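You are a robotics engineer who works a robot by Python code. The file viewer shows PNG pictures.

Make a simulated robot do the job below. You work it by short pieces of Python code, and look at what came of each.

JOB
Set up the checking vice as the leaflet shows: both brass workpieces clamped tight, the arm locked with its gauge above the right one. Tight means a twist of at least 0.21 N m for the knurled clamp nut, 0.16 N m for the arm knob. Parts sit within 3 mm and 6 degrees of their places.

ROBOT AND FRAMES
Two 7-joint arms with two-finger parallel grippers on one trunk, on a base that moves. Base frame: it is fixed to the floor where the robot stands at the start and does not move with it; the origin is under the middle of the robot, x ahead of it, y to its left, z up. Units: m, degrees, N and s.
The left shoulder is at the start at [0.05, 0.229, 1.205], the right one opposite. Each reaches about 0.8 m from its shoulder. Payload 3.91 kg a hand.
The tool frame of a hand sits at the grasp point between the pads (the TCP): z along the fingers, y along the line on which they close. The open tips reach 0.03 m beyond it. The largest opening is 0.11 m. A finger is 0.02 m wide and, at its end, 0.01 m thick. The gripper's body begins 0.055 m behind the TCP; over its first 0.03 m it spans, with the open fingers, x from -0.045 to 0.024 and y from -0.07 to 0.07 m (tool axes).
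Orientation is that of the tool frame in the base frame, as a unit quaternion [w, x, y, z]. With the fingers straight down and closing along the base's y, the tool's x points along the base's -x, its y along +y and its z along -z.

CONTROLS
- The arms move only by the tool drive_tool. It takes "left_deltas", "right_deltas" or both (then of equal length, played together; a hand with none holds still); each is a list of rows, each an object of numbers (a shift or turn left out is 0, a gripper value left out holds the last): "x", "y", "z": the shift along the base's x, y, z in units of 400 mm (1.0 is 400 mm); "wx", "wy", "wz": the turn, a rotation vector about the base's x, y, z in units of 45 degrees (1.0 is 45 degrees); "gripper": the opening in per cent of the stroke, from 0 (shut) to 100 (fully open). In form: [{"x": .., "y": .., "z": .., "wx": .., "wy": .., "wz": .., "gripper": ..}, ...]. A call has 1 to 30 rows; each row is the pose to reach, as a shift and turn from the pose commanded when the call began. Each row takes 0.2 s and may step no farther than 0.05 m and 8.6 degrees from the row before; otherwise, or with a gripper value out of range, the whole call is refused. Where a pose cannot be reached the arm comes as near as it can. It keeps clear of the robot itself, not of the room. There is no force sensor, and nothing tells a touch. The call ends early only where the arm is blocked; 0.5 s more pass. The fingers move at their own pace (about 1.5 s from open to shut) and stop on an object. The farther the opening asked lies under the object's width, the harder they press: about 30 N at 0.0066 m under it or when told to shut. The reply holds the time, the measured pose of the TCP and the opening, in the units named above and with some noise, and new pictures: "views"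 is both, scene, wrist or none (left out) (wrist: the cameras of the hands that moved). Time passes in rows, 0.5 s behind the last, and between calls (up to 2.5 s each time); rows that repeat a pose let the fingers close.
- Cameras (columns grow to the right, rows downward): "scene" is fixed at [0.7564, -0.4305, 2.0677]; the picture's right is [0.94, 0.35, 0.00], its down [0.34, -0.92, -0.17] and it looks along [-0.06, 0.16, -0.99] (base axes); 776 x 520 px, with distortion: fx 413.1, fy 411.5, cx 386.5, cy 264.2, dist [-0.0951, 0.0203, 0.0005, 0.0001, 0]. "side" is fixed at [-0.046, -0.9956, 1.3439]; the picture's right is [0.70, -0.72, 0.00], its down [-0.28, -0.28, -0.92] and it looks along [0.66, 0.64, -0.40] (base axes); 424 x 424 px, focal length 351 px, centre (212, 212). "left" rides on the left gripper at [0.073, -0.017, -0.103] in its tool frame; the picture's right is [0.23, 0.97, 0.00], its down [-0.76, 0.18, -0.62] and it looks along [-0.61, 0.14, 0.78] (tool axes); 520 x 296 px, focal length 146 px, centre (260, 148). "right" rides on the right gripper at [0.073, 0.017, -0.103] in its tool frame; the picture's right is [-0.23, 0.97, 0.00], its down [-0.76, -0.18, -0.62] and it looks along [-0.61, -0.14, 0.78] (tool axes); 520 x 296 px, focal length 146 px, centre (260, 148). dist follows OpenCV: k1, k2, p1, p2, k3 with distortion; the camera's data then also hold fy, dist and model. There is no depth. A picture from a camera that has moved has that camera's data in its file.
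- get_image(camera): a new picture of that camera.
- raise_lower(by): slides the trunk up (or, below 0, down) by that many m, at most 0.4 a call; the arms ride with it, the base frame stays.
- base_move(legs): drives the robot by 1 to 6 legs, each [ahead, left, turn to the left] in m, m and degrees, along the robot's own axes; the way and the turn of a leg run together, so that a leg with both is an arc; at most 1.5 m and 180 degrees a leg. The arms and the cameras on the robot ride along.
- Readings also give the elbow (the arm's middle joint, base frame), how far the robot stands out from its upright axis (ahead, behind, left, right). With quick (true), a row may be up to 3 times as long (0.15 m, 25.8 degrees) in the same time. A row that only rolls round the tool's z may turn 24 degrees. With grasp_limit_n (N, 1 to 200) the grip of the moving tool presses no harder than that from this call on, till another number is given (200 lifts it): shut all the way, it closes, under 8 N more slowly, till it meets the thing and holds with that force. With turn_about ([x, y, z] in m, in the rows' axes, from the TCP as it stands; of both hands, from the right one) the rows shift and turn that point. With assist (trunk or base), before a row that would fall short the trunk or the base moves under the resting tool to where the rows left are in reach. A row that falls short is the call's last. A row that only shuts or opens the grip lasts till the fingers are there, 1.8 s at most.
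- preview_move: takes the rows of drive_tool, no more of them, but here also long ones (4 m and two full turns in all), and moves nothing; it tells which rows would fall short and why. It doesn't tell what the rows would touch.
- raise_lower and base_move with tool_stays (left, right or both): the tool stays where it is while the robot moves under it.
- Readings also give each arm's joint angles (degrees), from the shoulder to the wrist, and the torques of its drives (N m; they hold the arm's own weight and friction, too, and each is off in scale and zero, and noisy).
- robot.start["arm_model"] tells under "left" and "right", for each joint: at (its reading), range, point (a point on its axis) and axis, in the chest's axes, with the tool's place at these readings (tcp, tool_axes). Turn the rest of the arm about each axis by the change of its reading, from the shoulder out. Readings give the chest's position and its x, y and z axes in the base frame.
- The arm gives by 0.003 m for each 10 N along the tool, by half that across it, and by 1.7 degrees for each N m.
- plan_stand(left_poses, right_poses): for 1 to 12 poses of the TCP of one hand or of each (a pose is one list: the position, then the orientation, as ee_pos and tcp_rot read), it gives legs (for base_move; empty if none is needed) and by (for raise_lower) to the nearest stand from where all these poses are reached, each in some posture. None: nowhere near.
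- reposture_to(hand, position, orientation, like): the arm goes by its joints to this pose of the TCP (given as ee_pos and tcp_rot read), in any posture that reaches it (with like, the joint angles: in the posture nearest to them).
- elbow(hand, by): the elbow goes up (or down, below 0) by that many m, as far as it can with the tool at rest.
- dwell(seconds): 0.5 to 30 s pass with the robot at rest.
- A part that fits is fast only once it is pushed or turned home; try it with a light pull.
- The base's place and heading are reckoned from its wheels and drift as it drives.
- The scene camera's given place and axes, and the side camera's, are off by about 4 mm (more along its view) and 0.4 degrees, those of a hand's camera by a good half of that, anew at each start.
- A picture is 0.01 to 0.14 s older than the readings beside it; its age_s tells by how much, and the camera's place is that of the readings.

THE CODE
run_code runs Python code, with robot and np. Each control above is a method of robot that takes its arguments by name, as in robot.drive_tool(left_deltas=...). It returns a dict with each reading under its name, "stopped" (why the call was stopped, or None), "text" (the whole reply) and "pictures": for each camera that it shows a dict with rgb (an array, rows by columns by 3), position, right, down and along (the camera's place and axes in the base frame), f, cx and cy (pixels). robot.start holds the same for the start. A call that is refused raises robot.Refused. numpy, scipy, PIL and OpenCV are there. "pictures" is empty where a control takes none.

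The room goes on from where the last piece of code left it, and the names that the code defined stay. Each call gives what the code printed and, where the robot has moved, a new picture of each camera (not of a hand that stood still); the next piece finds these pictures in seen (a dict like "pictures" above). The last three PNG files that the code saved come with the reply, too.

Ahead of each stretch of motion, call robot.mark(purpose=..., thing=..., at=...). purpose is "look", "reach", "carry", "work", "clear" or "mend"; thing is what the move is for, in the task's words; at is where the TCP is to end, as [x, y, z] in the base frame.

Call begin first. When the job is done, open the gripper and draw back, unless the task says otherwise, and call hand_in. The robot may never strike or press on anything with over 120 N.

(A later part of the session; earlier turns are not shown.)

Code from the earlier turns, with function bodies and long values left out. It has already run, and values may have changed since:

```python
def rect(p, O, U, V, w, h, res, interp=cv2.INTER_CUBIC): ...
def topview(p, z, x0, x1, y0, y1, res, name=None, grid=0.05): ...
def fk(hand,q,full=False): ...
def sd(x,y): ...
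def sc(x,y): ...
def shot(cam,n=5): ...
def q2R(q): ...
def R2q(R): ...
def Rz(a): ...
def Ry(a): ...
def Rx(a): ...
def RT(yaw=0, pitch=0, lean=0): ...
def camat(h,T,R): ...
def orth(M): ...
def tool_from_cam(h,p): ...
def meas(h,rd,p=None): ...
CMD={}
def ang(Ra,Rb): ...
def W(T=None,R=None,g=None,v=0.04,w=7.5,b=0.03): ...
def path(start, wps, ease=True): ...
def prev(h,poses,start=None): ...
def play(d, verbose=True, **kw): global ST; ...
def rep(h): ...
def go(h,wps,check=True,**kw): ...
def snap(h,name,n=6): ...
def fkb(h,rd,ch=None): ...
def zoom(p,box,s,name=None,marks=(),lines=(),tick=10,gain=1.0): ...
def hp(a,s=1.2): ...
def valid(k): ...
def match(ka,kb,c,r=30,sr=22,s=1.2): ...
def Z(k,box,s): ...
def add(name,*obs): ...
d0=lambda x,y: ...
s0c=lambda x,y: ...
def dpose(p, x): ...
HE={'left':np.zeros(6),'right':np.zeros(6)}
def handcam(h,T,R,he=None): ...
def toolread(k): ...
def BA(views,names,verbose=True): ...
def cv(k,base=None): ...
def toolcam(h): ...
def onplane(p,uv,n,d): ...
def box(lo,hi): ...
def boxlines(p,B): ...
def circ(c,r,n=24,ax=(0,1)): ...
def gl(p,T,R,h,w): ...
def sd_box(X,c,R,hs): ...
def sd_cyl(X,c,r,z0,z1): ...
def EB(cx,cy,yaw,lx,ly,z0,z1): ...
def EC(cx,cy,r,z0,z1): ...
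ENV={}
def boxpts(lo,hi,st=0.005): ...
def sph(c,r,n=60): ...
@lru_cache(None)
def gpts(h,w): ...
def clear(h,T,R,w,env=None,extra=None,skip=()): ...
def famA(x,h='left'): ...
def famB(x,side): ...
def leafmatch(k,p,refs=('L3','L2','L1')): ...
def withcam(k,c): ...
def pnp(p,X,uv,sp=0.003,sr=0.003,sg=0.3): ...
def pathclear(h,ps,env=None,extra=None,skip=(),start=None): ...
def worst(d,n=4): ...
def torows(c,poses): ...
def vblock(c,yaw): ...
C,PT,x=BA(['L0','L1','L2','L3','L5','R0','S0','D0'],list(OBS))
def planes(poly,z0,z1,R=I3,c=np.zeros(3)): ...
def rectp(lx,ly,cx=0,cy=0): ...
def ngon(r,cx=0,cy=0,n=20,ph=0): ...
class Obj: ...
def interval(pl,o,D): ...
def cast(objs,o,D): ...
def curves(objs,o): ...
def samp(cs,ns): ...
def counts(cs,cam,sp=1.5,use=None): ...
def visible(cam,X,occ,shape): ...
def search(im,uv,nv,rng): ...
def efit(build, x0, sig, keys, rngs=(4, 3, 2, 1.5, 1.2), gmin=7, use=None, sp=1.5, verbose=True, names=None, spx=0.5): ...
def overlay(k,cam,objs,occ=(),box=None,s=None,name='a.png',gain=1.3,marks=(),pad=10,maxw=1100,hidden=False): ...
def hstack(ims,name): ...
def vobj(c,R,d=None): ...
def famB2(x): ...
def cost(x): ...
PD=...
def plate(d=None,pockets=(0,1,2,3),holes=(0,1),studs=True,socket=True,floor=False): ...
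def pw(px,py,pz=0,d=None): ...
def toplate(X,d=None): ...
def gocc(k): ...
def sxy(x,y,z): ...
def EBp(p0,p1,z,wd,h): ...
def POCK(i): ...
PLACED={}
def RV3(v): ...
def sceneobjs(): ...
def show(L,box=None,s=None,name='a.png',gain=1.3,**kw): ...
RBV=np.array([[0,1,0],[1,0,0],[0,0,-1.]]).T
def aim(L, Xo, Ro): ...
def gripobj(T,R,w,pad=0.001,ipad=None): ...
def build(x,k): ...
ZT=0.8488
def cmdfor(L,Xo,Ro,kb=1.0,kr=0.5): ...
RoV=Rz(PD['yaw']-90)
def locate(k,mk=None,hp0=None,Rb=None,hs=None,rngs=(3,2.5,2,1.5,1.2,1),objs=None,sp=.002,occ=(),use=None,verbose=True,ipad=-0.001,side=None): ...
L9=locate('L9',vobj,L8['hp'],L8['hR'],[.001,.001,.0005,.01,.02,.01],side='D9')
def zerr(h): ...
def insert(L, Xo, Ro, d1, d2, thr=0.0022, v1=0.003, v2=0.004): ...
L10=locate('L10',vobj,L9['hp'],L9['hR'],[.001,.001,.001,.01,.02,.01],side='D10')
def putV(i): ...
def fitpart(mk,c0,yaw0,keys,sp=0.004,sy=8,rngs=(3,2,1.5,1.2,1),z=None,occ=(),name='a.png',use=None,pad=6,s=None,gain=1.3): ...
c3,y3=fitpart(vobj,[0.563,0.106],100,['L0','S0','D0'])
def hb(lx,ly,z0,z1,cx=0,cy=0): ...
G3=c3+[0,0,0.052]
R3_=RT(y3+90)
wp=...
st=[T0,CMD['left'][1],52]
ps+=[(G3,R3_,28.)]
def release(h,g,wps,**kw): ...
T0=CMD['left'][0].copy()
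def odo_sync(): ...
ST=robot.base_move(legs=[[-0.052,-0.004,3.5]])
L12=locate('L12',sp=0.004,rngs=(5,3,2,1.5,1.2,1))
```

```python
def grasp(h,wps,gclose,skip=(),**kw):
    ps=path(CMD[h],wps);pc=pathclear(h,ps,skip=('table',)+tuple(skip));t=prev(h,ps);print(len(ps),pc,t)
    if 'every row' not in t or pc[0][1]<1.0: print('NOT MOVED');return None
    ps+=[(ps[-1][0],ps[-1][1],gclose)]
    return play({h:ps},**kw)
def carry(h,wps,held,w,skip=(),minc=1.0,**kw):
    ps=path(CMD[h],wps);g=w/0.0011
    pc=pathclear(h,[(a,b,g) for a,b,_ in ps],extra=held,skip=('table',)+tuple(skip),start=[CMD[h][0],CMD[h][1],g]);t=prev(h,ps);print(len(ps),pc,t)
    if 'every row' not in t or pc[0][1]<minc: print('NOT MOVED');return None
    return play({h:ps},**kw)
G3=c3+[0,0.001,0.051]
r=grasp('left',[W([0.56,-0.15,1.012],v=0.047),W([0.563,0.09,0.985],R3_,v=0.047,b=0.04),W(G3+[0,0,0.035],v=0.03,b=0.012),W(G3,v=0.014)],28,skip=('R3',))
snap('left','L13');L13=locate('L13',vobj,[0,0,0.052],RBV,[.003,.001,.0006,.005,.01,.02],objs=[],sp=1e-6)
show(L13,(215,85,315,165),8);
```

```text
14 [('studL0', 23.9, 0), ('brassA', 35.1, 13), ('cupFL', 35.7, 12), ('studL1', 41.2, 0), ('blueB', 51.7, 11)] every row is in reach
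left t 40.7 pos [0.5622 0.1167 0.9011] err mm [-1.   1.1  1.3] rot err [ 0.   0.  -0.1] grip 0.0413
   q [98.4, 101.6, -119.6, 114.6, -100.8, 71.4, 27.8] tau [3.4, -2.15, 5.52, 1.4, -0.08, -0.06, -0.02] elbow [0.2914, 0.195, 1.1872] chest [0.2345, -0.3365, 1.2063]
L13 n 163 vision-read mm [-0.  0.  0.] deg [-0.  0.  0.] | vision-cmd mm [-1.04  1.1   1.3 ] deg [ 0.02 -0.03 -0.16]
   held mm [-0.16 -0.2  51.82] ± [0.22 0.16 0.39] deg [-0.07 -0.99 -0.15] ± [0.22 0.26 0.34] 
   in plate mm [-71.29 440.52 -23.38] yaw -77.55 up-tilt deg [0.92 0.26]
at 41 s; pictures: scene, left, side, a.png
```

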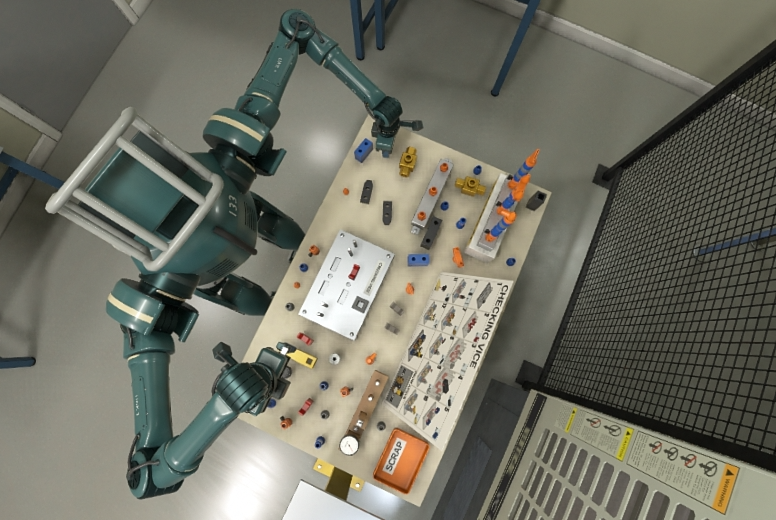

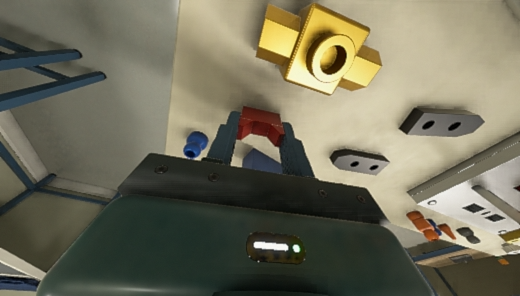

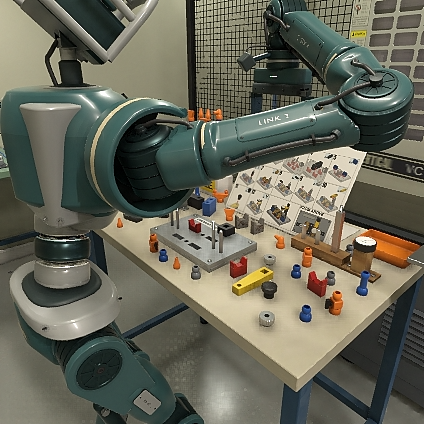

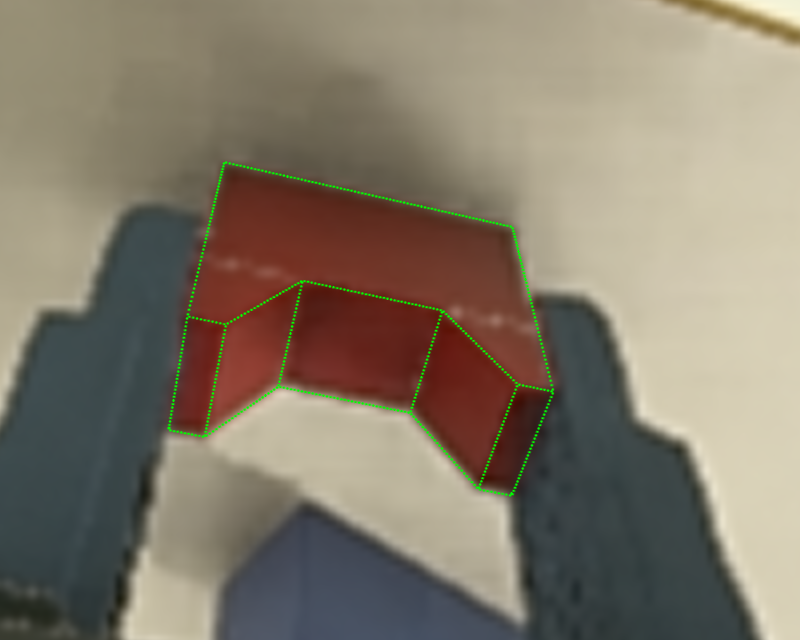

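```python
del ENV['R3']
heldV=hb(0.016,0.042,0.008,0.052)
L13['hR']=RBV.copy();L13['hp']=np.array([-0.0002,-0.0003,0.0523])
Ta,Ra=aim(L13,POCK(0)+[0,0,0.004],RoV);Ta=Ta-[0.0006,-0.0003,0.001];T0=CMD['left'][0].copy()
robot.mark(purpose="carry",thing="red V-block to the left front pocket",at=[float(v) for v in POCK(0)+[0,0,0.038]])
carry('left',[W(T0+[0,0,0.05],v=0.025,b=0.02),W([0.555,0.0,1.0],v=0.045),W([0.545,-0.19,1.028],Ra,v=0.047),W(Ta+[0,0.004,0.085],v=0.035,b=0.03),W(Ta+[0,0,0.015],v=0.025,b=0.005),W(Ta,v=0.008)],heldV,0.042)
snap('left','L14');snap('side','D14')
L14=locate('L14',vobj,L13['hp'],L13['hR'],[.001,.001,.0005,.005,.008,.01],side='D14');print('target',toplate(POCK(0))*1e3)
show(L14,(200,40,360,165),7);
```

```text
18 [('plate', 3.2, 17), ('studL0', 18.1, 14), ('brassA', 35.8, 0), ('studL1', 36.7, 11), ('cupFL', 41.1, 0)] every row is in reach
left t 44.6 pos [ 0.5416 -0.285   0.9272] err mm [-0.5 -0.5 -0.8] rot err [0.  0.  0.1] grip 0.0413
   q [92.2, 29.7, -111.3, 127.8, -101.2, 72.9, 99.8] tau [10.69, -1.26, 5.15, 1.6, -0.11, -0.1, -0.05] elbow [0.5937, -0.0049, 1.2101] chest [0.2345, -0.3364, 1.2063]
L14 n 1174 vision-read mm [ 0.93 -0.45  0.21] deg [-0.2  -0.13  0.2 ] | vision-cmd mm [ 0.46 -0.98 -0.55] deg [-0.21 -0.16  0.21]
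   held mm [-0.04 -0.3  52.25] ± [0.22 0.18 0.29] deg [ 0.07 -0.41 -0.09] ± [0.23 0.3  0.32] 
   in plate mm [-55.36  38.13   2.5 ] yaw -89.70 up-tilt deg [0.23 0.12]
target [-55.6  39.    0. ]
at 45 s; pictures: scene, left, side, a.png
```

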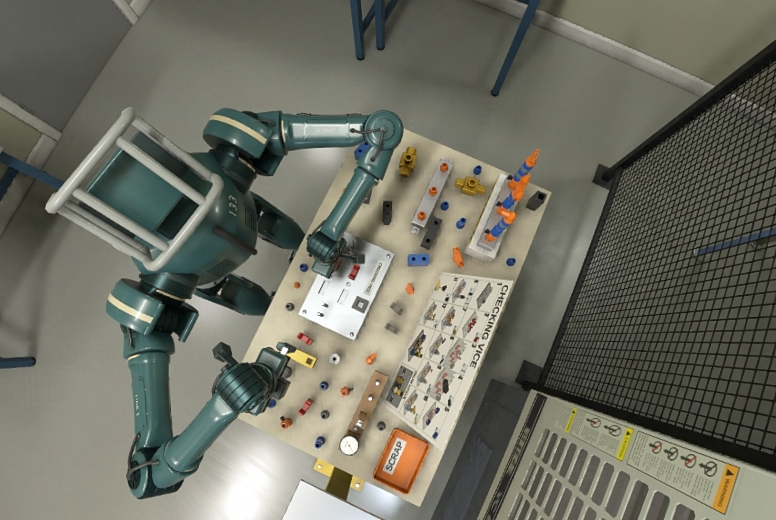

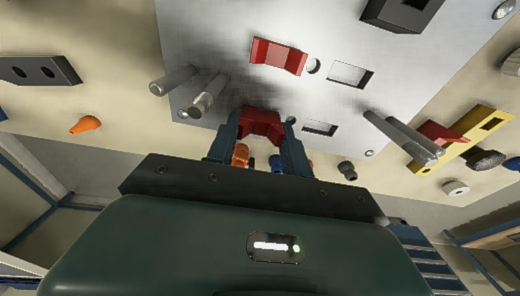

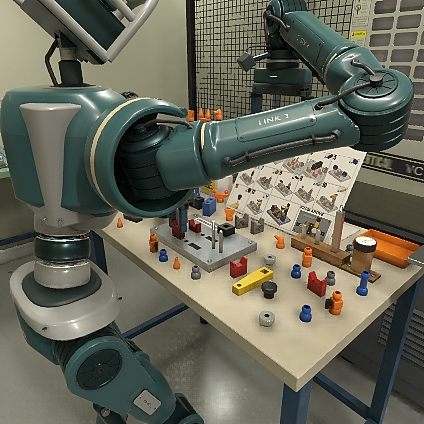

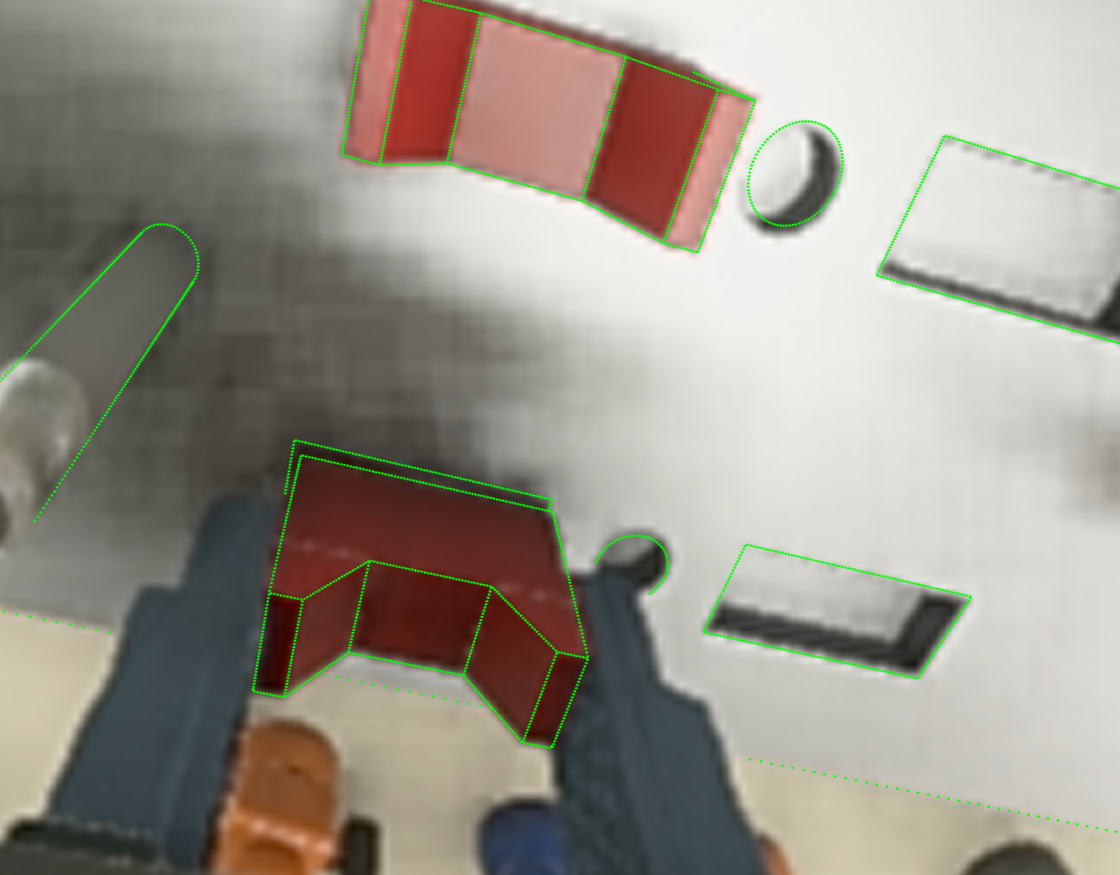

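```python
robot.mark(purpose="work",thing="press red V-block into the left front pocket",at=[float(v) for v in POCK(0)+[0,0,0.038]])
ok=insert(L14,POCK(0),RoV,0.005,0.0165)
snap('left','L15');snap('side','D15')
L15=locate('L15',vobj,L14['hp'],L14['hR'],[.001,.001,.001,.005,.01,.01],side='D15')
c1,y1=fitpart(vobj,[0.5381,-0.519],-13.3,['R0','R2','L8','L9','S0','D0'],sp=.002,sy=3,name=None)
c2,y2=fitpart(vobj,[0.609,-0.6956],75.7,['R0','R2','L0','S0','D0'],sp=.002,sy=3,name=None)
```

```text
left t 45.7 pos [ 0.5409 -0.2838  0.9195] err mm [-0.8 -0.1 -1. ] rot err [ 0.33 -0.04 -0.17] grip 0.0413
   q [91.3, 29.2, -112.1, 127.6, -102.8, 72.7, 100.0] tau [10.87, -1.66, 5.23, 1.49, -0.18, -0.15, 0.0] elbow [0.5936, -0.0062, 1.2059] chest [0.2345, -0.3364, 1.2063]
left t 46.8 pos [ 0.5403 -0.2827  0.9104] err mm [-1.4  1.   1.4] rot err [ 0.22 -0.03 -0.17] grip 0.0413
   q [90.1, 28.9, -113.0, 126.7, -104.4, 72.2, 100.2] tau [9.12, -1.5, 4.69, 0.97, -0.65, -0.91, -0.09] elbow [0.597, -0.004, 1.1983] chest [0.2327, -0.3367, 1.2058]
short by 0.002205848102609931
L15 n 1221 vision-read mm [ 1.55 -2.39  0.07] deg [-0.19 -0.15  0.11] | vision-cmd mm [ 0.16 -1.41  1.52] deg [ 0.1  -0.28 -0.04]
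   held mm [ 0.03 -0.3  52.18] ± [0.34 0.2  0.36] deg [ 0.   -0.01 -0.  ] ± [0.26 0.44 0.34] 
   in plate mm [-55.62  38.74 -14.37] yaw -90.14 up-tilt deg [-0.17 -0.23]
fit {'R0': (96, 0.2), 'R2': (101, 0.31), 'L8': (260, 0.23), 'L9': (239, 0.26), 'S0': (77, 0.19), 'D0': (108, 0.41)}
  x 0.53795±5.8e-05, y -0.51943±8.9e-05, yaw -13.419±0.28
fit {'R0': (83, 0.2), 'R2': (83, 0.17), 'L0': (217, 0.18), 'S0': (79, 0.23), 'D0': (120, 0.25)}
  x 0.60904±6.8e-05, y -0.6955±0.0001, yaw 75.858±0.24
at 47 s; pictures: scene, left, side
```

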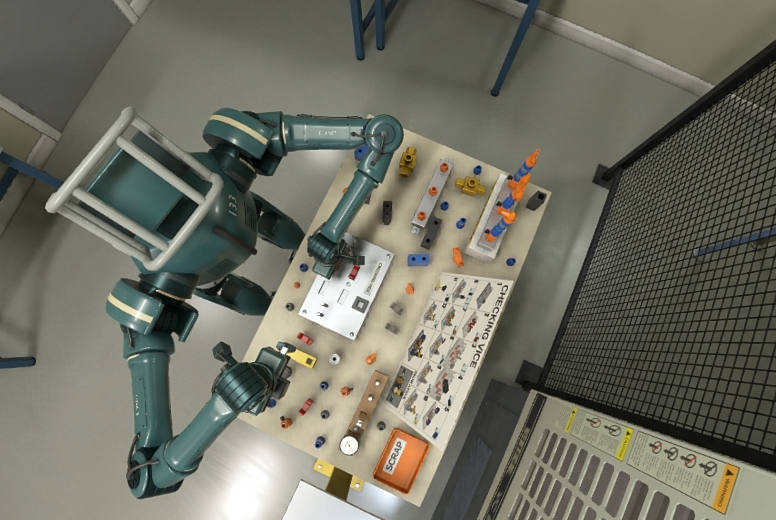

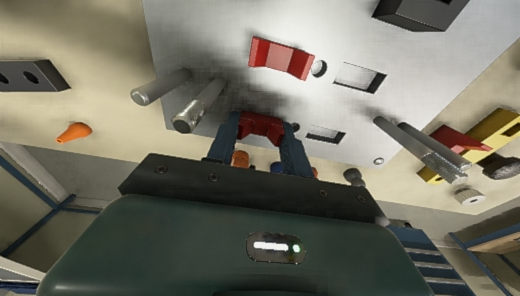

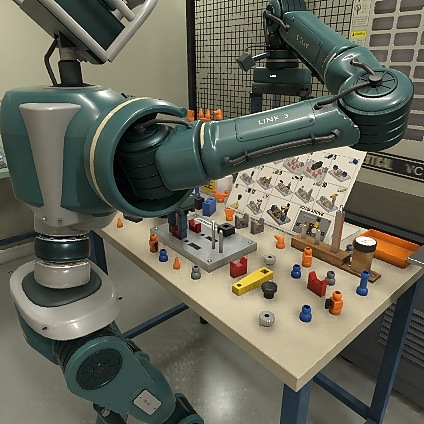

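```python
putV(0)
def blk(c,R,d):
    o=Obj(c,R);o.prism(rectp(d['L'],d['W']),0,d['H'])
    for s_,r_ in((d['p1'],d['r']),(d['p2'],d['r'])): o.bore(s_,0,r_,0,d['H'])
    return o
BN=('L','W','H','p1','p2','r')
man=Obj([0.7415,0.0196,ZT],-95).prism(rectp(0.222,0.042),0,0.035,e='')
C['R2']=C.get('R2')
def build(x,k): return C[k],[blk([x[6],x[7],ZT],x[8],dict(zip(BN,x[:6])))],gocc(k)+[man]
xc=efit(build,[.09,.03,.04,-.03,.03,.005,.777,-.097,86],[.003]*6+[.003,.003,4],['L0','L3','R0','R2','S0','D0','L5'],rngs=(4,3,2,1.5,1.2,1),sp=1,names=BN+('x','y','w'))
a=[overlay(k,*build(xc,k),name=None,pad=8,maxw=420) for k in('L0','L3','R0','S0')]
def build(x,k):
    d=dict(zip(BN,x[:6]));o=[blk([x[6],x[7],ZT],x[8],d)] if k not in('L11','L12') else []
    if k in('L0','S0','D0','L12','L9'): o=o[:k in('L0','S0','D0')]+[blk([x[9],x[10],ZT],x[11],d)]
    return C[k],o,gocc(k)
xb=efit(build,[.06,.026,.046,-.015,.015,.005,.768,-.192,20,.489,.082,80],[.003]*6+[.003,.003,4]*2,['L0','L2','L3','R0','R2','S0','D0','L5','L12'],rngs=(4,3,2,1.5,1.2,1),sp=1,names=BN+('x','y','w')*2)
hstack(a,'a.png')
hstack([overlay(k,C[k],[build(xb,k)[1][i]],gocc(k),name=None,pad=8,maxw=420) for k,i in(('L0',0),('R0',0),('L0',1),('L12',0))],'b.png')
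topview(cv('S0'),ZT+0.02,0.68,0.90,-0.26,0.16,0.0004,'c.png',grid=0.02);
```

```text
fit {'L0': (118, 0.16), 'L3': (200, 0.07), 'R0': (187, 0.16), 'R2': (186, 0.24), 'S0': (111, 0.19), 'D0': (89, 0.16), 'L5': (50, 0.36)}
  L 0.091781±0.00019, W 0.029649±0.00011, H 0.038772±0.00019, p1 -0.029728±0.00036, p2 0.030179±0.00013, r 0.0065059±5.9e-05, x 0.7785±7e-05, y -0.09865±0.00012, w 85.481±0.063
fit {'L0': (329, 0.21), 'L2': (83, 0.14), 'L3': (60, 0.1), 'R0': (139, 0.13), 'R2': (140, 0.14), 'S0': (217, 0.17), 'D0': (189, 0.22), 'L5': (117, 0.24), 'L12': (289, 0.2)}
  L 0.059554±0.00014, W 0.027302±8.4e-05, H 0.047508±7.8e-05, p1 -0.015265±0.00018, p2 0.014569±0.00021, r 0.0048763±8.8e-05, x 0.76824±6.5e-05, y -0.19148±6.9e-05, w 20.573±0.14, x 0.49492±5.6e-05, y 0.080711±0.00011, w 73.403±0.16
at 47 s; pictures: a.png, b.png, c.png
```

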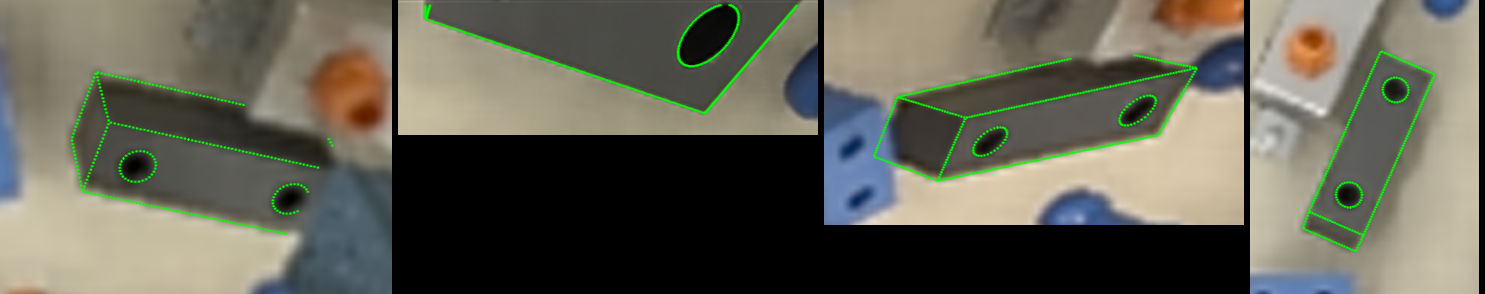

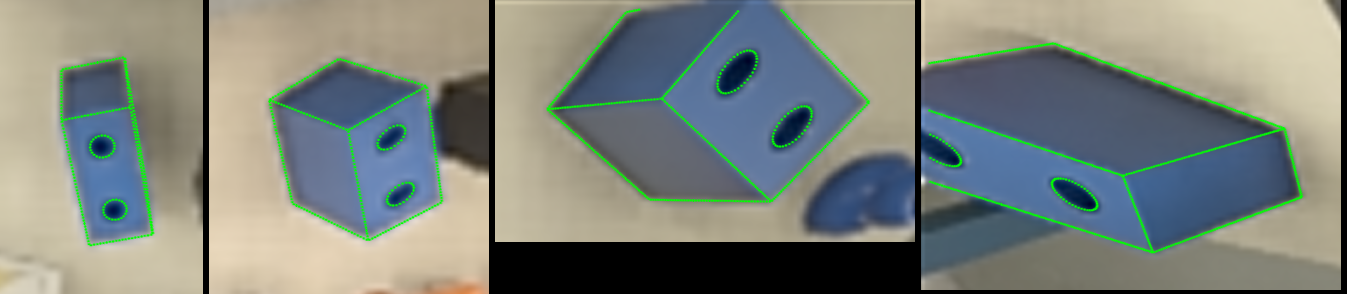

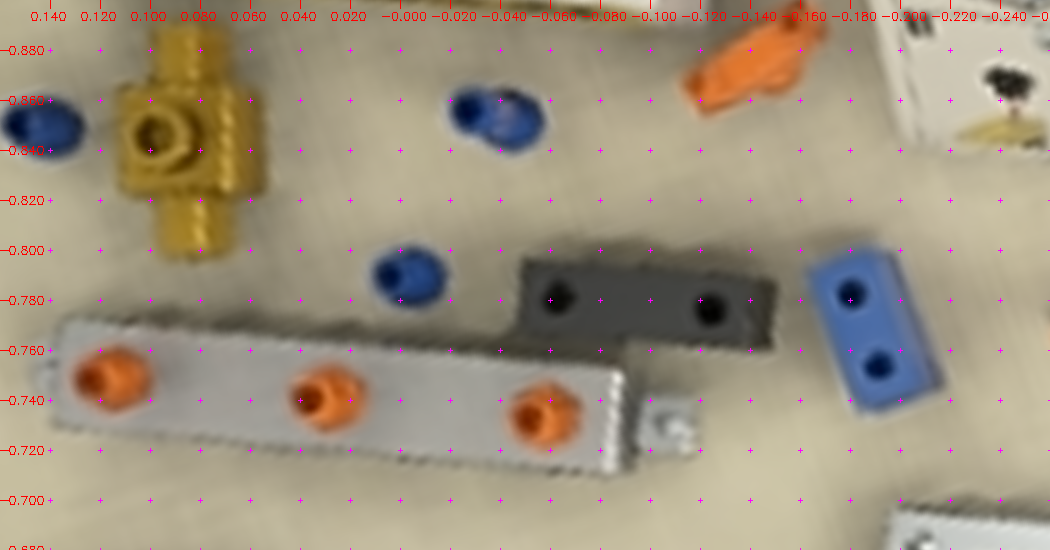

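```python
CD=dict(zip(BN,[.092,.0298,.039,-.03,.03,.0064]));BD=dict(zip(BN,[.0597,.0274,.0476,-.015,.015,.0049]))
cC,yC=np.array([xc[6],xc[7],ZT]),xc[8];cA,yA=np.array([xb[6],xb[7],ZT]),xb[8];cB,yB=np.array([xb[9],xb[10],ZT]),xb[11]
ENV['centre']=EB(cC[0],cC[1],yC,.092,.03,ZT,ZT+.039);ENV['blueA']=EB(cA[0],cA[1],yA,.06,.028,ZT,ZT+.048);ENV['blueB']=EB(cB[0],cB[1],yB,.06,.028,ZT,ZT+.048)
T0=CMD['left'][0].copy();wait=np.array([0.772,-0.098,0.99])
robot.mark(purpose="clear",thing="red V-block in the left front pocket",at=[float(v) for v in wait])
wp=[W(T0+[0,0,0.035],v=0.02),W(T0+[0.012,0,0.105],v=0.035,g=54),W([0.66,-0.2,1.02],v=0.045,g=75),W(wait,RT(yC+90),v=0.045,g=95)]
st=[T0,CMD['left'][1],52];print(pathclear('left',path(st,wp),start=st,skip=('V0','plate')))
release('left',52,wp)
snap('left','L16')
robot.mark(purpose="reach",thing="red V-block (right of the plate)",at=[float(v) for v in c1+[0,0,0.051]])
G=c1+[-0.001,-0.0005,0.051];Rr=RT(y1-90)
r=grasp('right',[W([0.545,-0.535,1.03],RT(-85),g=58,v=0.04,w=8.2),W(G+[0,0,0.04],Rr,g=54,v=0.03,b=0.012),W(G,v=0.014)],28,skip=('R1',))
snap('right','R3');R3=locate('R3',vobj,[0,0,0.052],RBV,[.003,.002,.001,.005,.005,.02],sp=0.003,rngs=(4,3,2,1.5,1.2,1))
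show(R3,(140,0,400,165),5);
```

```text
[('studL0', 9.8, 3), ('studL1', 31.6, 2), ('table', 34.5, 0), ('V1', 45.0, 1), ('valveF', 48.9, 0)]
left t 50.4 pos [ 0.7714 -0.0942  0.9897] err mm [-0.6  3.8 -0.3] rot err [ 0.1  -0.35 -0.07] grip 0.1047
   q [97.8, 49.8, -105.9, 88.2, -84.8, 80.0, 38.0] tau [13.69, -1.4, 5.87, 0.23, -0.16, -0.18, 0.03] elbow [0.5364, 0.0877, 1.2262] chest [0.2347, -0.3362, 1.2051]
17 [('arm', 17.8, 16), ('plate', 40.3, 16), ('nut2', 47.5, 16), ('studR0', 48.3, 16), ('greyF', 52.5, 16)] every row is in reach
right t 54.8 pos [ 0.537  -0.5201  0.8967] err mm [ 0.1 -0.2 -3.1] rot err [-0.14  0.18 -0.14] grip 0.0414
   q [84.4, 45.6, -109.9, 128.1, -108.3, 74.1, 3.9] tau [10.37, -0.64, 5.63, 1.62, -0.1, 0.09, -0.03] elbow [0.472, -0.799, 1.1776] chest [0.2336, -0.3377, 1.2048]
R3 n 299 vision-read mm [ 3.07 -1.11 -0.05] deg [-0.11 -0.   -0.03] | vision-cmd mm [ 3.12 -1.28 -3.15] deg [-0.19  0.08 -0.05]
   held mm [ 0.58 -1.48 48.95] ± [0.29 0.17 0.56] deg [ 0.   -0.03  0.51] ± [0.24 0.23 0.41] 
   in plate mm [ -38.72 -196.44  -24.96] yaw -8.95 up-tilt deg [0.07 0.23]
at 55 s; pictures: scene, right, left, side, a.png
```

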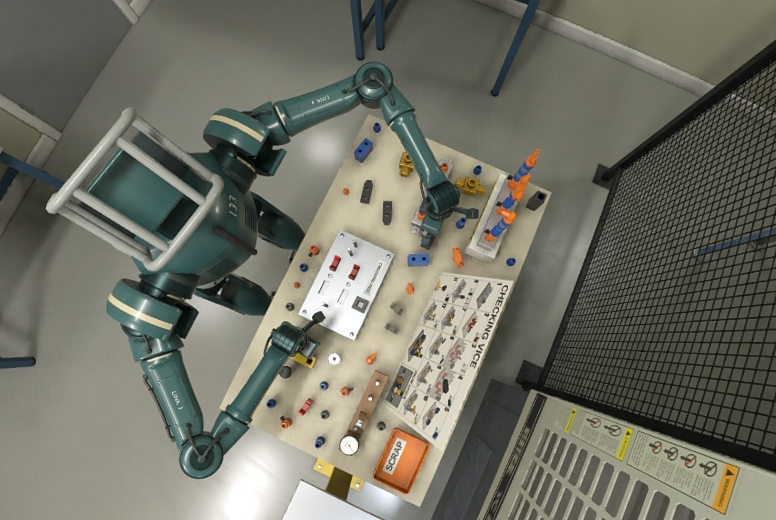

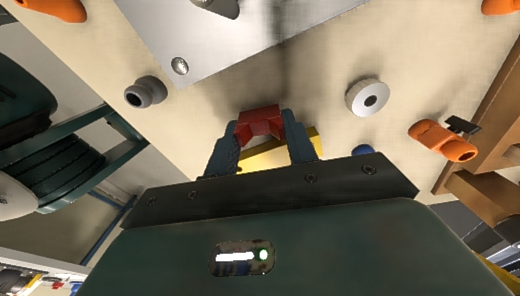

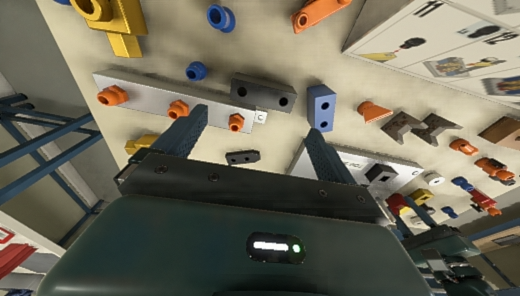

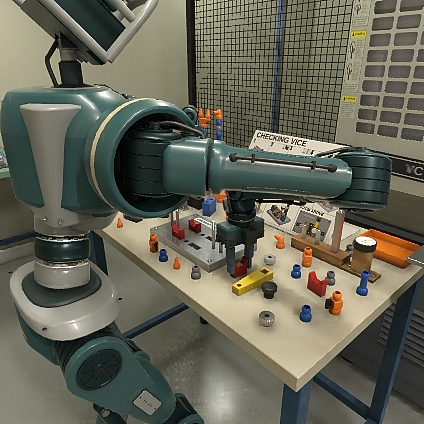

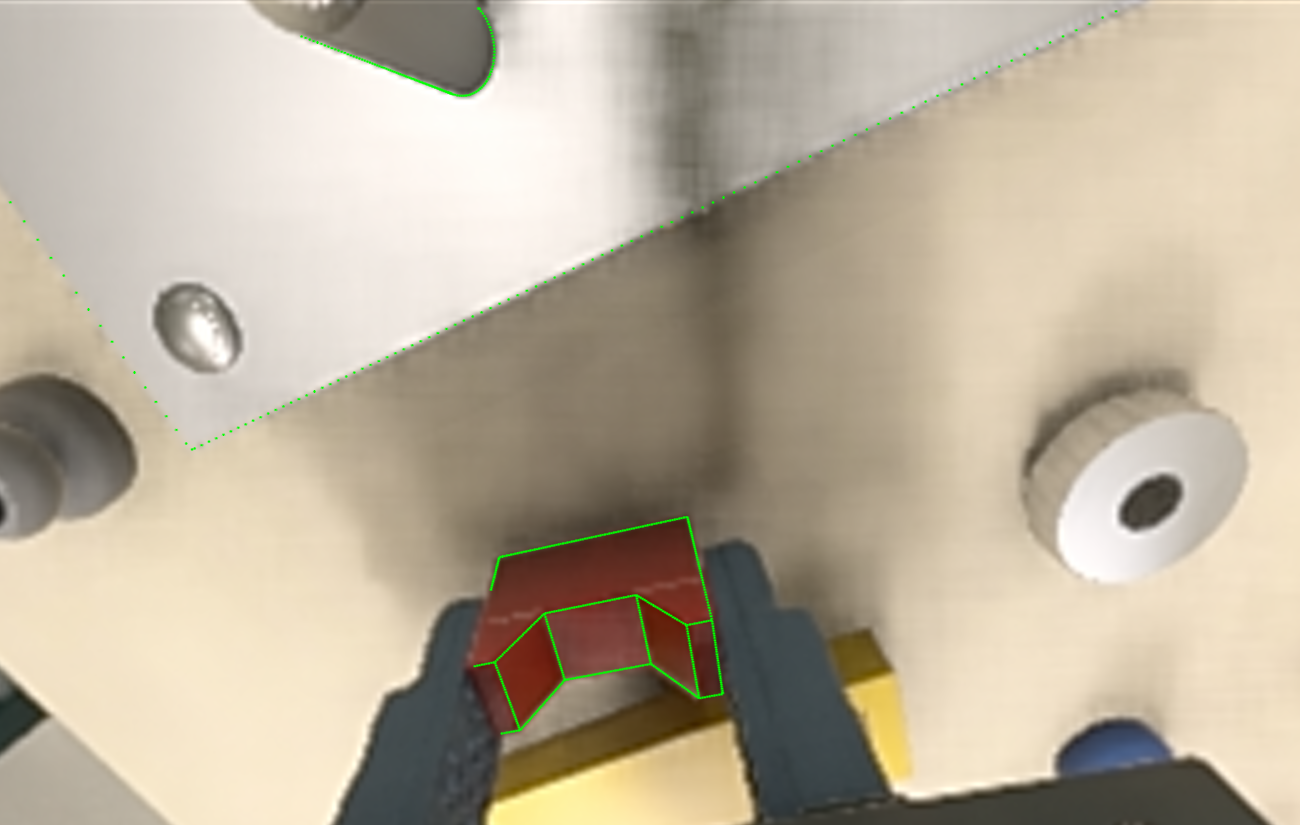

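```python
del ENV['R1'];HE['right'][1]+=0.0015
R3['hp']=np.array([0.0003,0,0.0484]);R3['hR']=RBV.copy()
RoV=Rz(PD['yaw']-90)
Ta,Ra=aim(R3,POCK(2)+[0,0,0.005],RoV);Ta=Ta-[0.0015,-0.0005,-0.001];T0=CMD['right'][0].copy();print(Ra[:,0])
robot.mark(purpose="carry",thing="red V-block to the right front pocket",at=[float(v) for v in POCK(2)+[0,0,0.035]])
heldV=hb(0.016,0.042,0.004,0.049)
carry('right',[W(T0+[0,0,0.05],v=0.025,b=0.02),W([0.532,-0.495,1.005],RT(-135),v=0.035,w=8.2),W([0.53,-0.42,1.025],RT(-172),v=0.035,w=8.2),W(Ta+[0,-0.003,0.08],Ra,v=0.03,b=0.02),W(Ta+[0,0,0.015],v=0.025,b=0.005),W(Ta,v=0.008)],heldV,0.042)
snap('right','R4');snap('side','D16')
R4=locate('R4',vobj,R3['hp'],R3['hR'],[.001,.001,.0006,.005,.008,.01],side='D16',sp=.003,rngs=(4,3,2,1.5,1.2,1));print('target',toplate(POCK(2))*1e3)
show(R4,(130,0,400,175),5);
```

```text
[ 0.9962 -0.0876  0.    ]
18 [('plate', 5.3, 17), ('studR0', 19.3, 12), ('arm', 19.8, 0), ('V0', 25.6, 16), ('studR1', 34.8, 8)] every row is in reach
right t 58.9 pos [ 0.5356 -0.3622  0.9277] err mm [ 1.7 -0.6  0.6] rot err [ 0.23 -0.01 -0.02] grip 0.0413
   q [87.4, 14.0, -105.0, 117.1, -99.5, 77.1, 104.2] tau [11.55, -0.51, 6.63, 0.61, -0.24, 0.08, -0.03] elbow [0.5613, -0.6553, 1.1873] chest [0.2335, -0.3384, 1.2058]
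R4 n 1199 vision-read mm [-0.68 -0.64 -0.56] deg [-0.32  0.11  0.16] | vision-cmd mm [ 1.05 -1.21  0.07] deg [-0.08  0.13  0.22]
   held mm [ 1.89  0.06 47.44] ± [0.17 0.16 0.27] deg [0.13 0.03 0.07] ± [0.22 0.22 0.29] 
   in plate mm [-54.5  -39.89   7.03] yaw -89.85 up-tilt deg [ 0.09 -0.04]
target [-55.6 -39.    0. ]
at 59 s; pictures: scene, right, side, a.png
```

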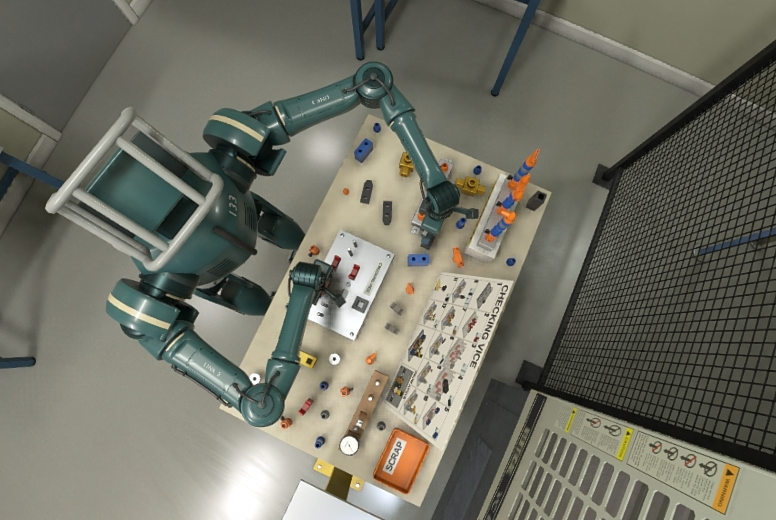

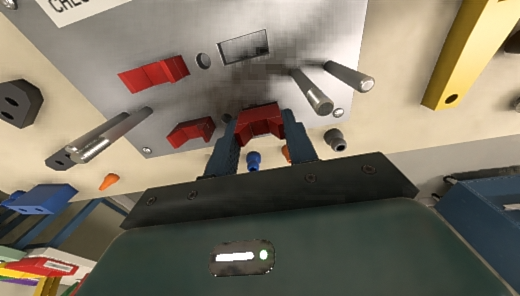

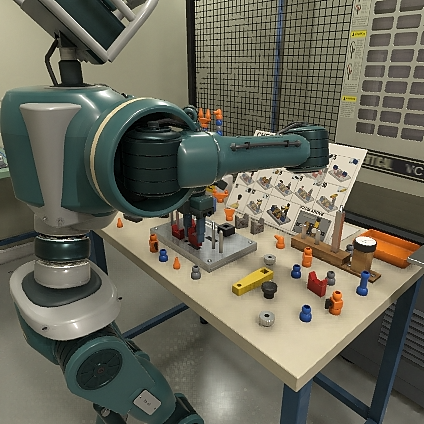

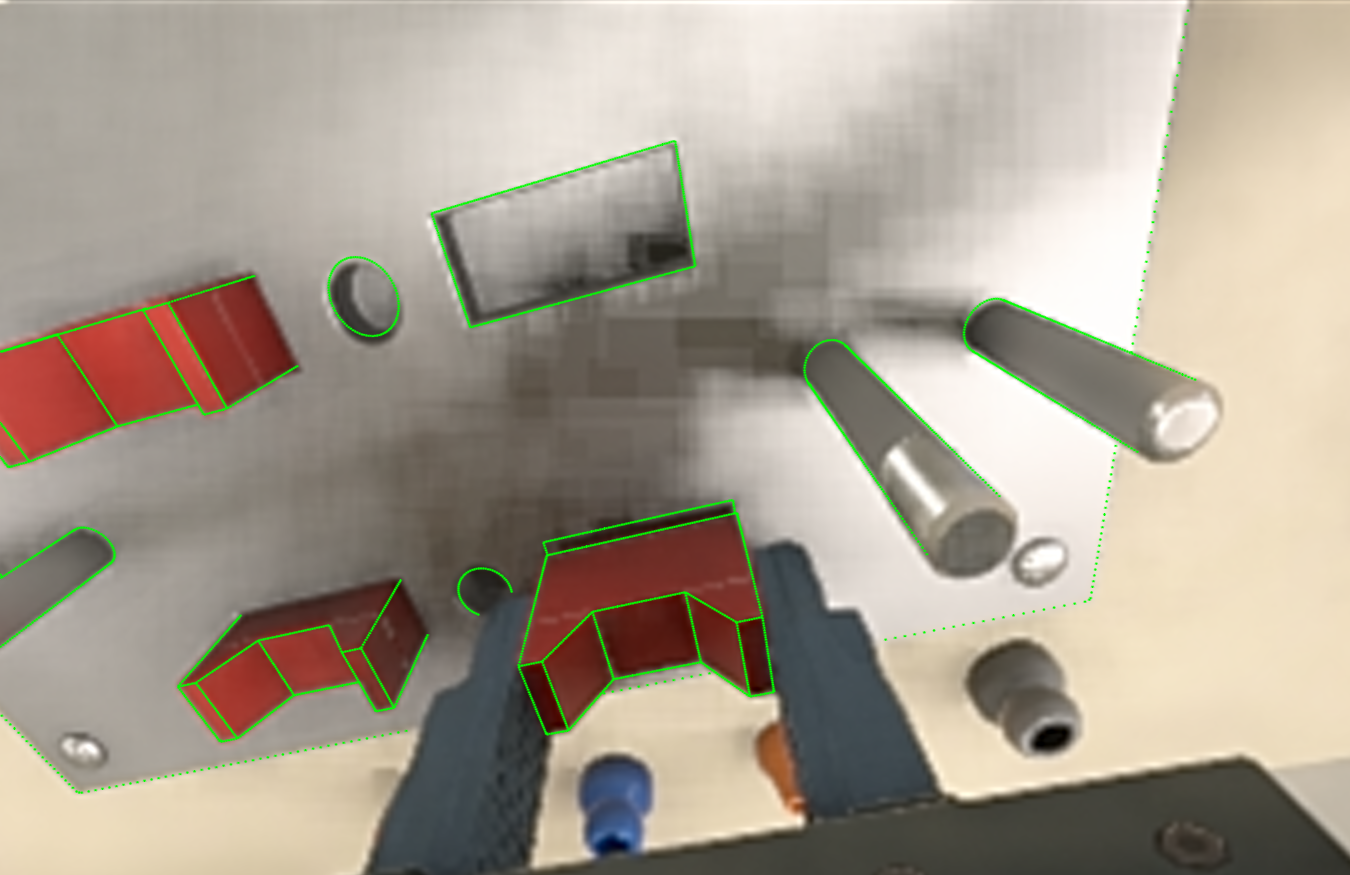

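```python
robot.mark(purpose="work",thing="press red V-block into the right front pocket",at=[float(v) for v in POCK(2)+[0,0,0.034]])
ok=insert(R4,POCK(2),RoV,0.005,0.0165)
snap('right','R5');snap('side','D17')
R5=locate('R5',vobj,R4['hp'],R4['hR'],[.001,.001,.001,.005,.01,.01],side='D17')
```

```text
right t 60.4 pos [ 0.5341 -0.3614  0.9149] err mm [ 1.3 -0.8 -0.1] rot err [-0.01  0.37  0.02] grip 0.0413
   q [86.4, 13.2, -106.9, 115.9, -100.8, 75.7, 104.3] tau [12.73, 0.2, 7.38, 0.06, -0.73, 0.29, -0.14] elbow [0.5648, -0.6485, 1.1858] chest [0.235, -0.3375, 1.209]
right t 61.4 pos [ 0.5329 -0.3619  0.9061] err mm [ 0.1 -1.3  2.6] rot err [0.09 0.14 0.02] grip 0.0413
   q [85.5, 13.0, -107.8, 115.5, -102.3, 75.1, 104.6] tau [9.19, -0.71, 5.7, 0.1, -0.42, -0.1, -0.05] elbow [0.5633, -0.6487, 1.178] chest [0.2349, -0.3378, 1.2091]
short by 0.0019307994061535938
R5 n 1292 vision-read mm [ 0.94  0.16 -0.13] deg [-0.24  0.01  0.14] | vision-cmd mm [ 1.06 -1.14  2.44] deg [-0.16  0.08  0.21]
   held mm [ 1.88  0.13 47.07] ± [0.32 0.2  0.31] deg [ 0.02 -0.23  0.05] ± [0.26 0.42 0.32] 
   in plate mm [-55.6  -39.08 -13.76] yaw -89.95 up-tilt deg [0.24 0.09]
at 61 s; pictures: scene, right, side
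```

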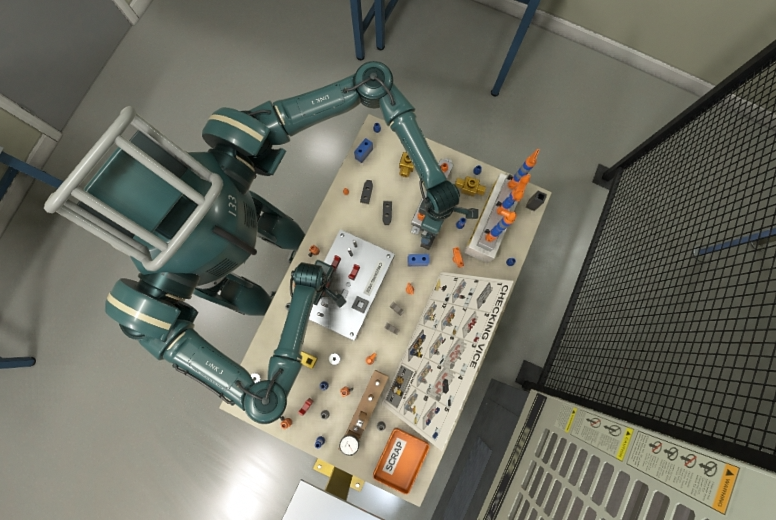

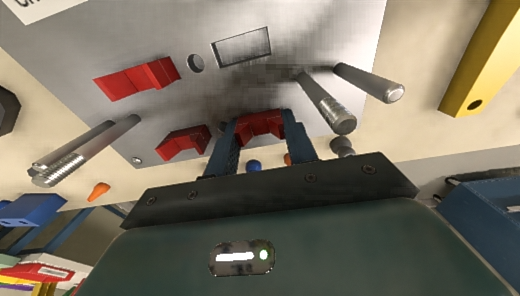

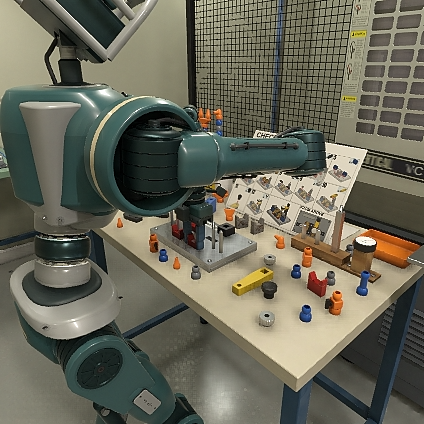

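```python
putV(2)
def regrasp(h,gopen,up,wps,gclose,skip,clearname,reachname,vup=0.03,**kw):
    # let go, rise, and flow on to the next grasp
    T0=CMD[h][0].copy();st=[T0,CMD[h][1],gopen]
    full=[W(T0+[0,0,min(0.03,up*0.5)],v=0.018),W(T0+[0,0,up],v=vup,b=0.025)]+wps
    ps=path(st,full);pc=pathclear(h,ps,skip=('table',)+tuple(skip),start=st);t=prev(h,ps);print(len(ps),pc,t)
    if 'every row' not in t or pc[0][1]<1.0: print('NOT MOVED');return None
    n=next(i for i,p in enumerate(ps) if p[0][2]>T0[2]+up*0.75)+1
    if gclose is not None: ps+=[(ps[-1][0],ps[-1][1],gclose)]
    robot.mark(purpose="clear",thing=clearname,at=[float(v) for v in ps[n-1][0]])
    play({h:[tuple(st)]+ps[:n]},verbose=False)
    if ST['stopped']: return None
    robot.mark(purpose="reach",thing=reachname,at=[float(v) for v in ps[-1][0]])
    return play({h:path(CMD[h],[W(T0+[0,0,up],v=vup,b=0.025)]+wps)+([ps[-1]] if gclose is not None else [])},**kw)
G=c2+[-0.0015,0.001,0.052];Rr=RT(y2+90)
r=regrasp('right',52,0.11,[W([0.56,-0.50,1.02],g=54,v=0.047),W([0.60,-0.67,0.985],Rr,v=0.047,b=0.04),W(G+[0,0,0.035],v=0.03,b=0.012),W(G,v=0.014)],28,('V2','plate','R2'),"red V-block in the right front pocket","red V-block (far right)")
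snap('right','R6');R6=locate('R6',vobj,[0,0,ST['right_ee_pos'][2]-ZT-0.0005],RBV,[.003,.001,.0005,.005,.005,.02],objs=[],sp=1e-6)
show(R6,(205,85,315,165),7);
```

```text
17 [('valveR2', 6.5, 16), ('studR0', 8.5, 0), ('V0', 12.5, 0), ('cupR1', 21.8, 15), ('studR1', 30.8, 0)] every row is in reach
right t 67.2 pos [ 0.6074 -0.695   0.9014] err mm [-0.1 -0.5  0.6] rot err [-0.11  0.01  0.01] grip 0.0414
   q [86.1, 66.7, -106.9, 109.7, -98.8, 71.4, 53.6] tau [9.74, 0.02, 6.85, 0.63, -0.07, 0.13, 0.0] elbow [0.3748, -0.86, 1.1879] chest [0.2343, -0.3372, 1.2057]
R6 n 165 vision-read mm [ 0. -0. -0.] deg [ 0. -0.  0.] | vision-cmd mm [-0.14 -0.5   0.6 ] deg [-0.16 -0.05  0.04]
   held mm [-1.88  0.06 52.42] ± [0.2  0.16 0.33] deg [ 0.07 -0.53  0.32] ± [0.22 0.21 0.35] 
   in plate mm [  43.21 -364.19  -23.68] yaw -99.40 up-tilt deg [ 0.45 -0.  ]
at 67 s; pictures: scene, right, side, a.png
```

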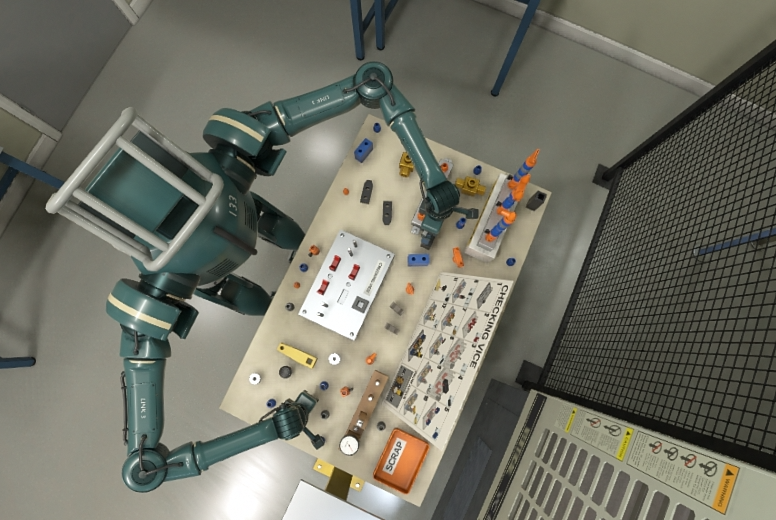

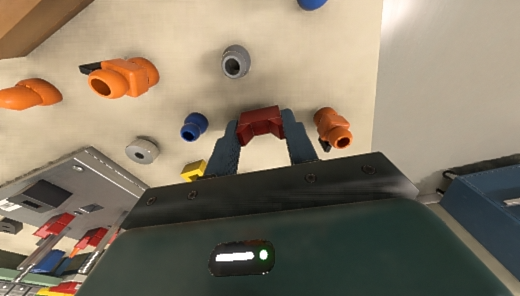

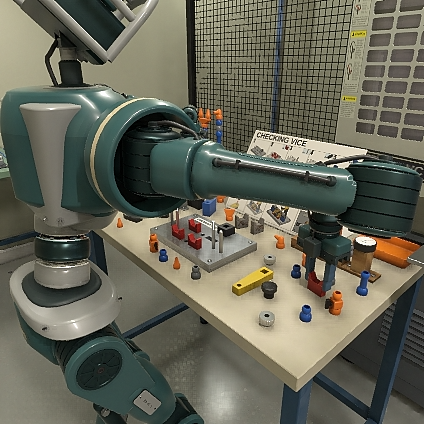

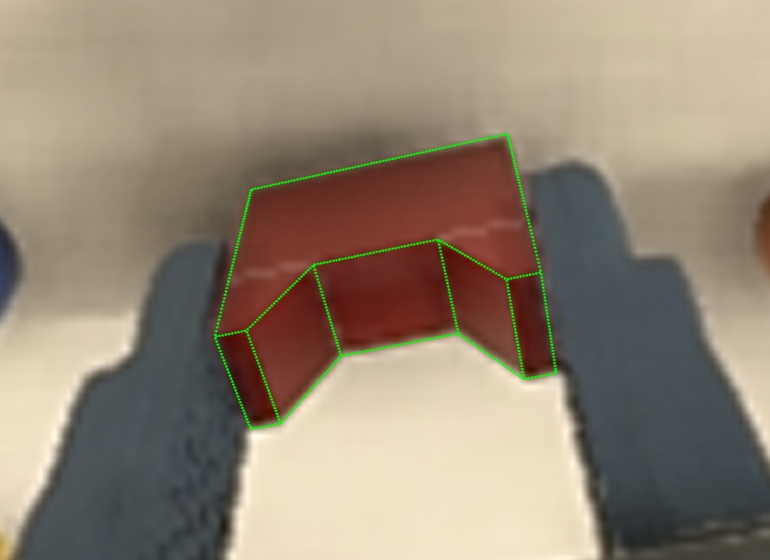

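```python
del ENV['R2'];R6['hR']=RBV.copy();R6['hp']=np.array([-0.0014,0,0.0519])
Ta,Ra=aim(R6,POCK(3)+[0,0,0.004],RoV);Ta=Ta-[0.001,-0.0012,0.0];T0=CMD['right'][0].copy()
robot.mark(purpose="carry",thing="red V-block to the right rear pocket",at=[float(v) for v in POCK(3)+[0,0,0.038]])
heldV=hb(0.016,0.042,0.008,0.052)
carry('right',[W(T0+[0,0,0.06],v=0.025,b=0.025),W([0.612,-0.56,1.01],v=0.045),W([0.608,-0.43,1.02],Ra,v=0.045),W(Ta+[0.002,-0.003,0.07],v=0.03,b=0.02),W(Ta+[0,0,0.015],v=0.025,b=0.005),W(Ta,v=0.008)],heldV,0.042)
snap('right','R7');snap('side','D18')
R7=locate('R7',vobj,R6['hp'],R6['hR'],[.001,.001,.0006,.005,.008,.01],side='D18');print('target',toplate(POCK(3))*1e3)
show(R7,(160,40,380,175),5);
```

```text
16 [('plate', 3.8, 15), ('valveR2', 14.6, 0), ('studR0', 18.5, 13), ('V1', 24.9, 14), ('socket', 28.0, 15)] every row is in reach
right t 70.9 pos [ 0.5969 -0.3666  0.9287] err mm [-0.9 -0.1  0.1] rot err [ 0.11 -0.12  0.1 ] grip 0.0414
   q [88.1, 14.6, -103.6, 105.9, -95.8, 77.0, 91.9] tau [12.35, -1.24, 7.4, 0.43, -0.14, 0.04, -0.03] elbow [0.5615, -0.6544, 1.1865] chest [0.2355, -0.3383, 1.203]
R7 n 1190 vision-read mm [ 0.82 -1.13 -0.93] deg [-0.29  0.01 -0.01] | vision-cmd mm [-0.1  -1.22 -0.79] deg [-0.27 -0.07  0.09]
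   held mm [-1.53  0.14 52.13] ± [0.23 0.16 0.29] deg [ 0.03 -0.33  0.25] ± [0.23 0.3  0.33] 
   in plate mm [  5.26 -39.51   2.97] yaw -90.16 up-tilt deg [0.24 0.23]
target [  6.4 -39.    0. ]
at 71 s; pictures: scene, right, side, a.png
```

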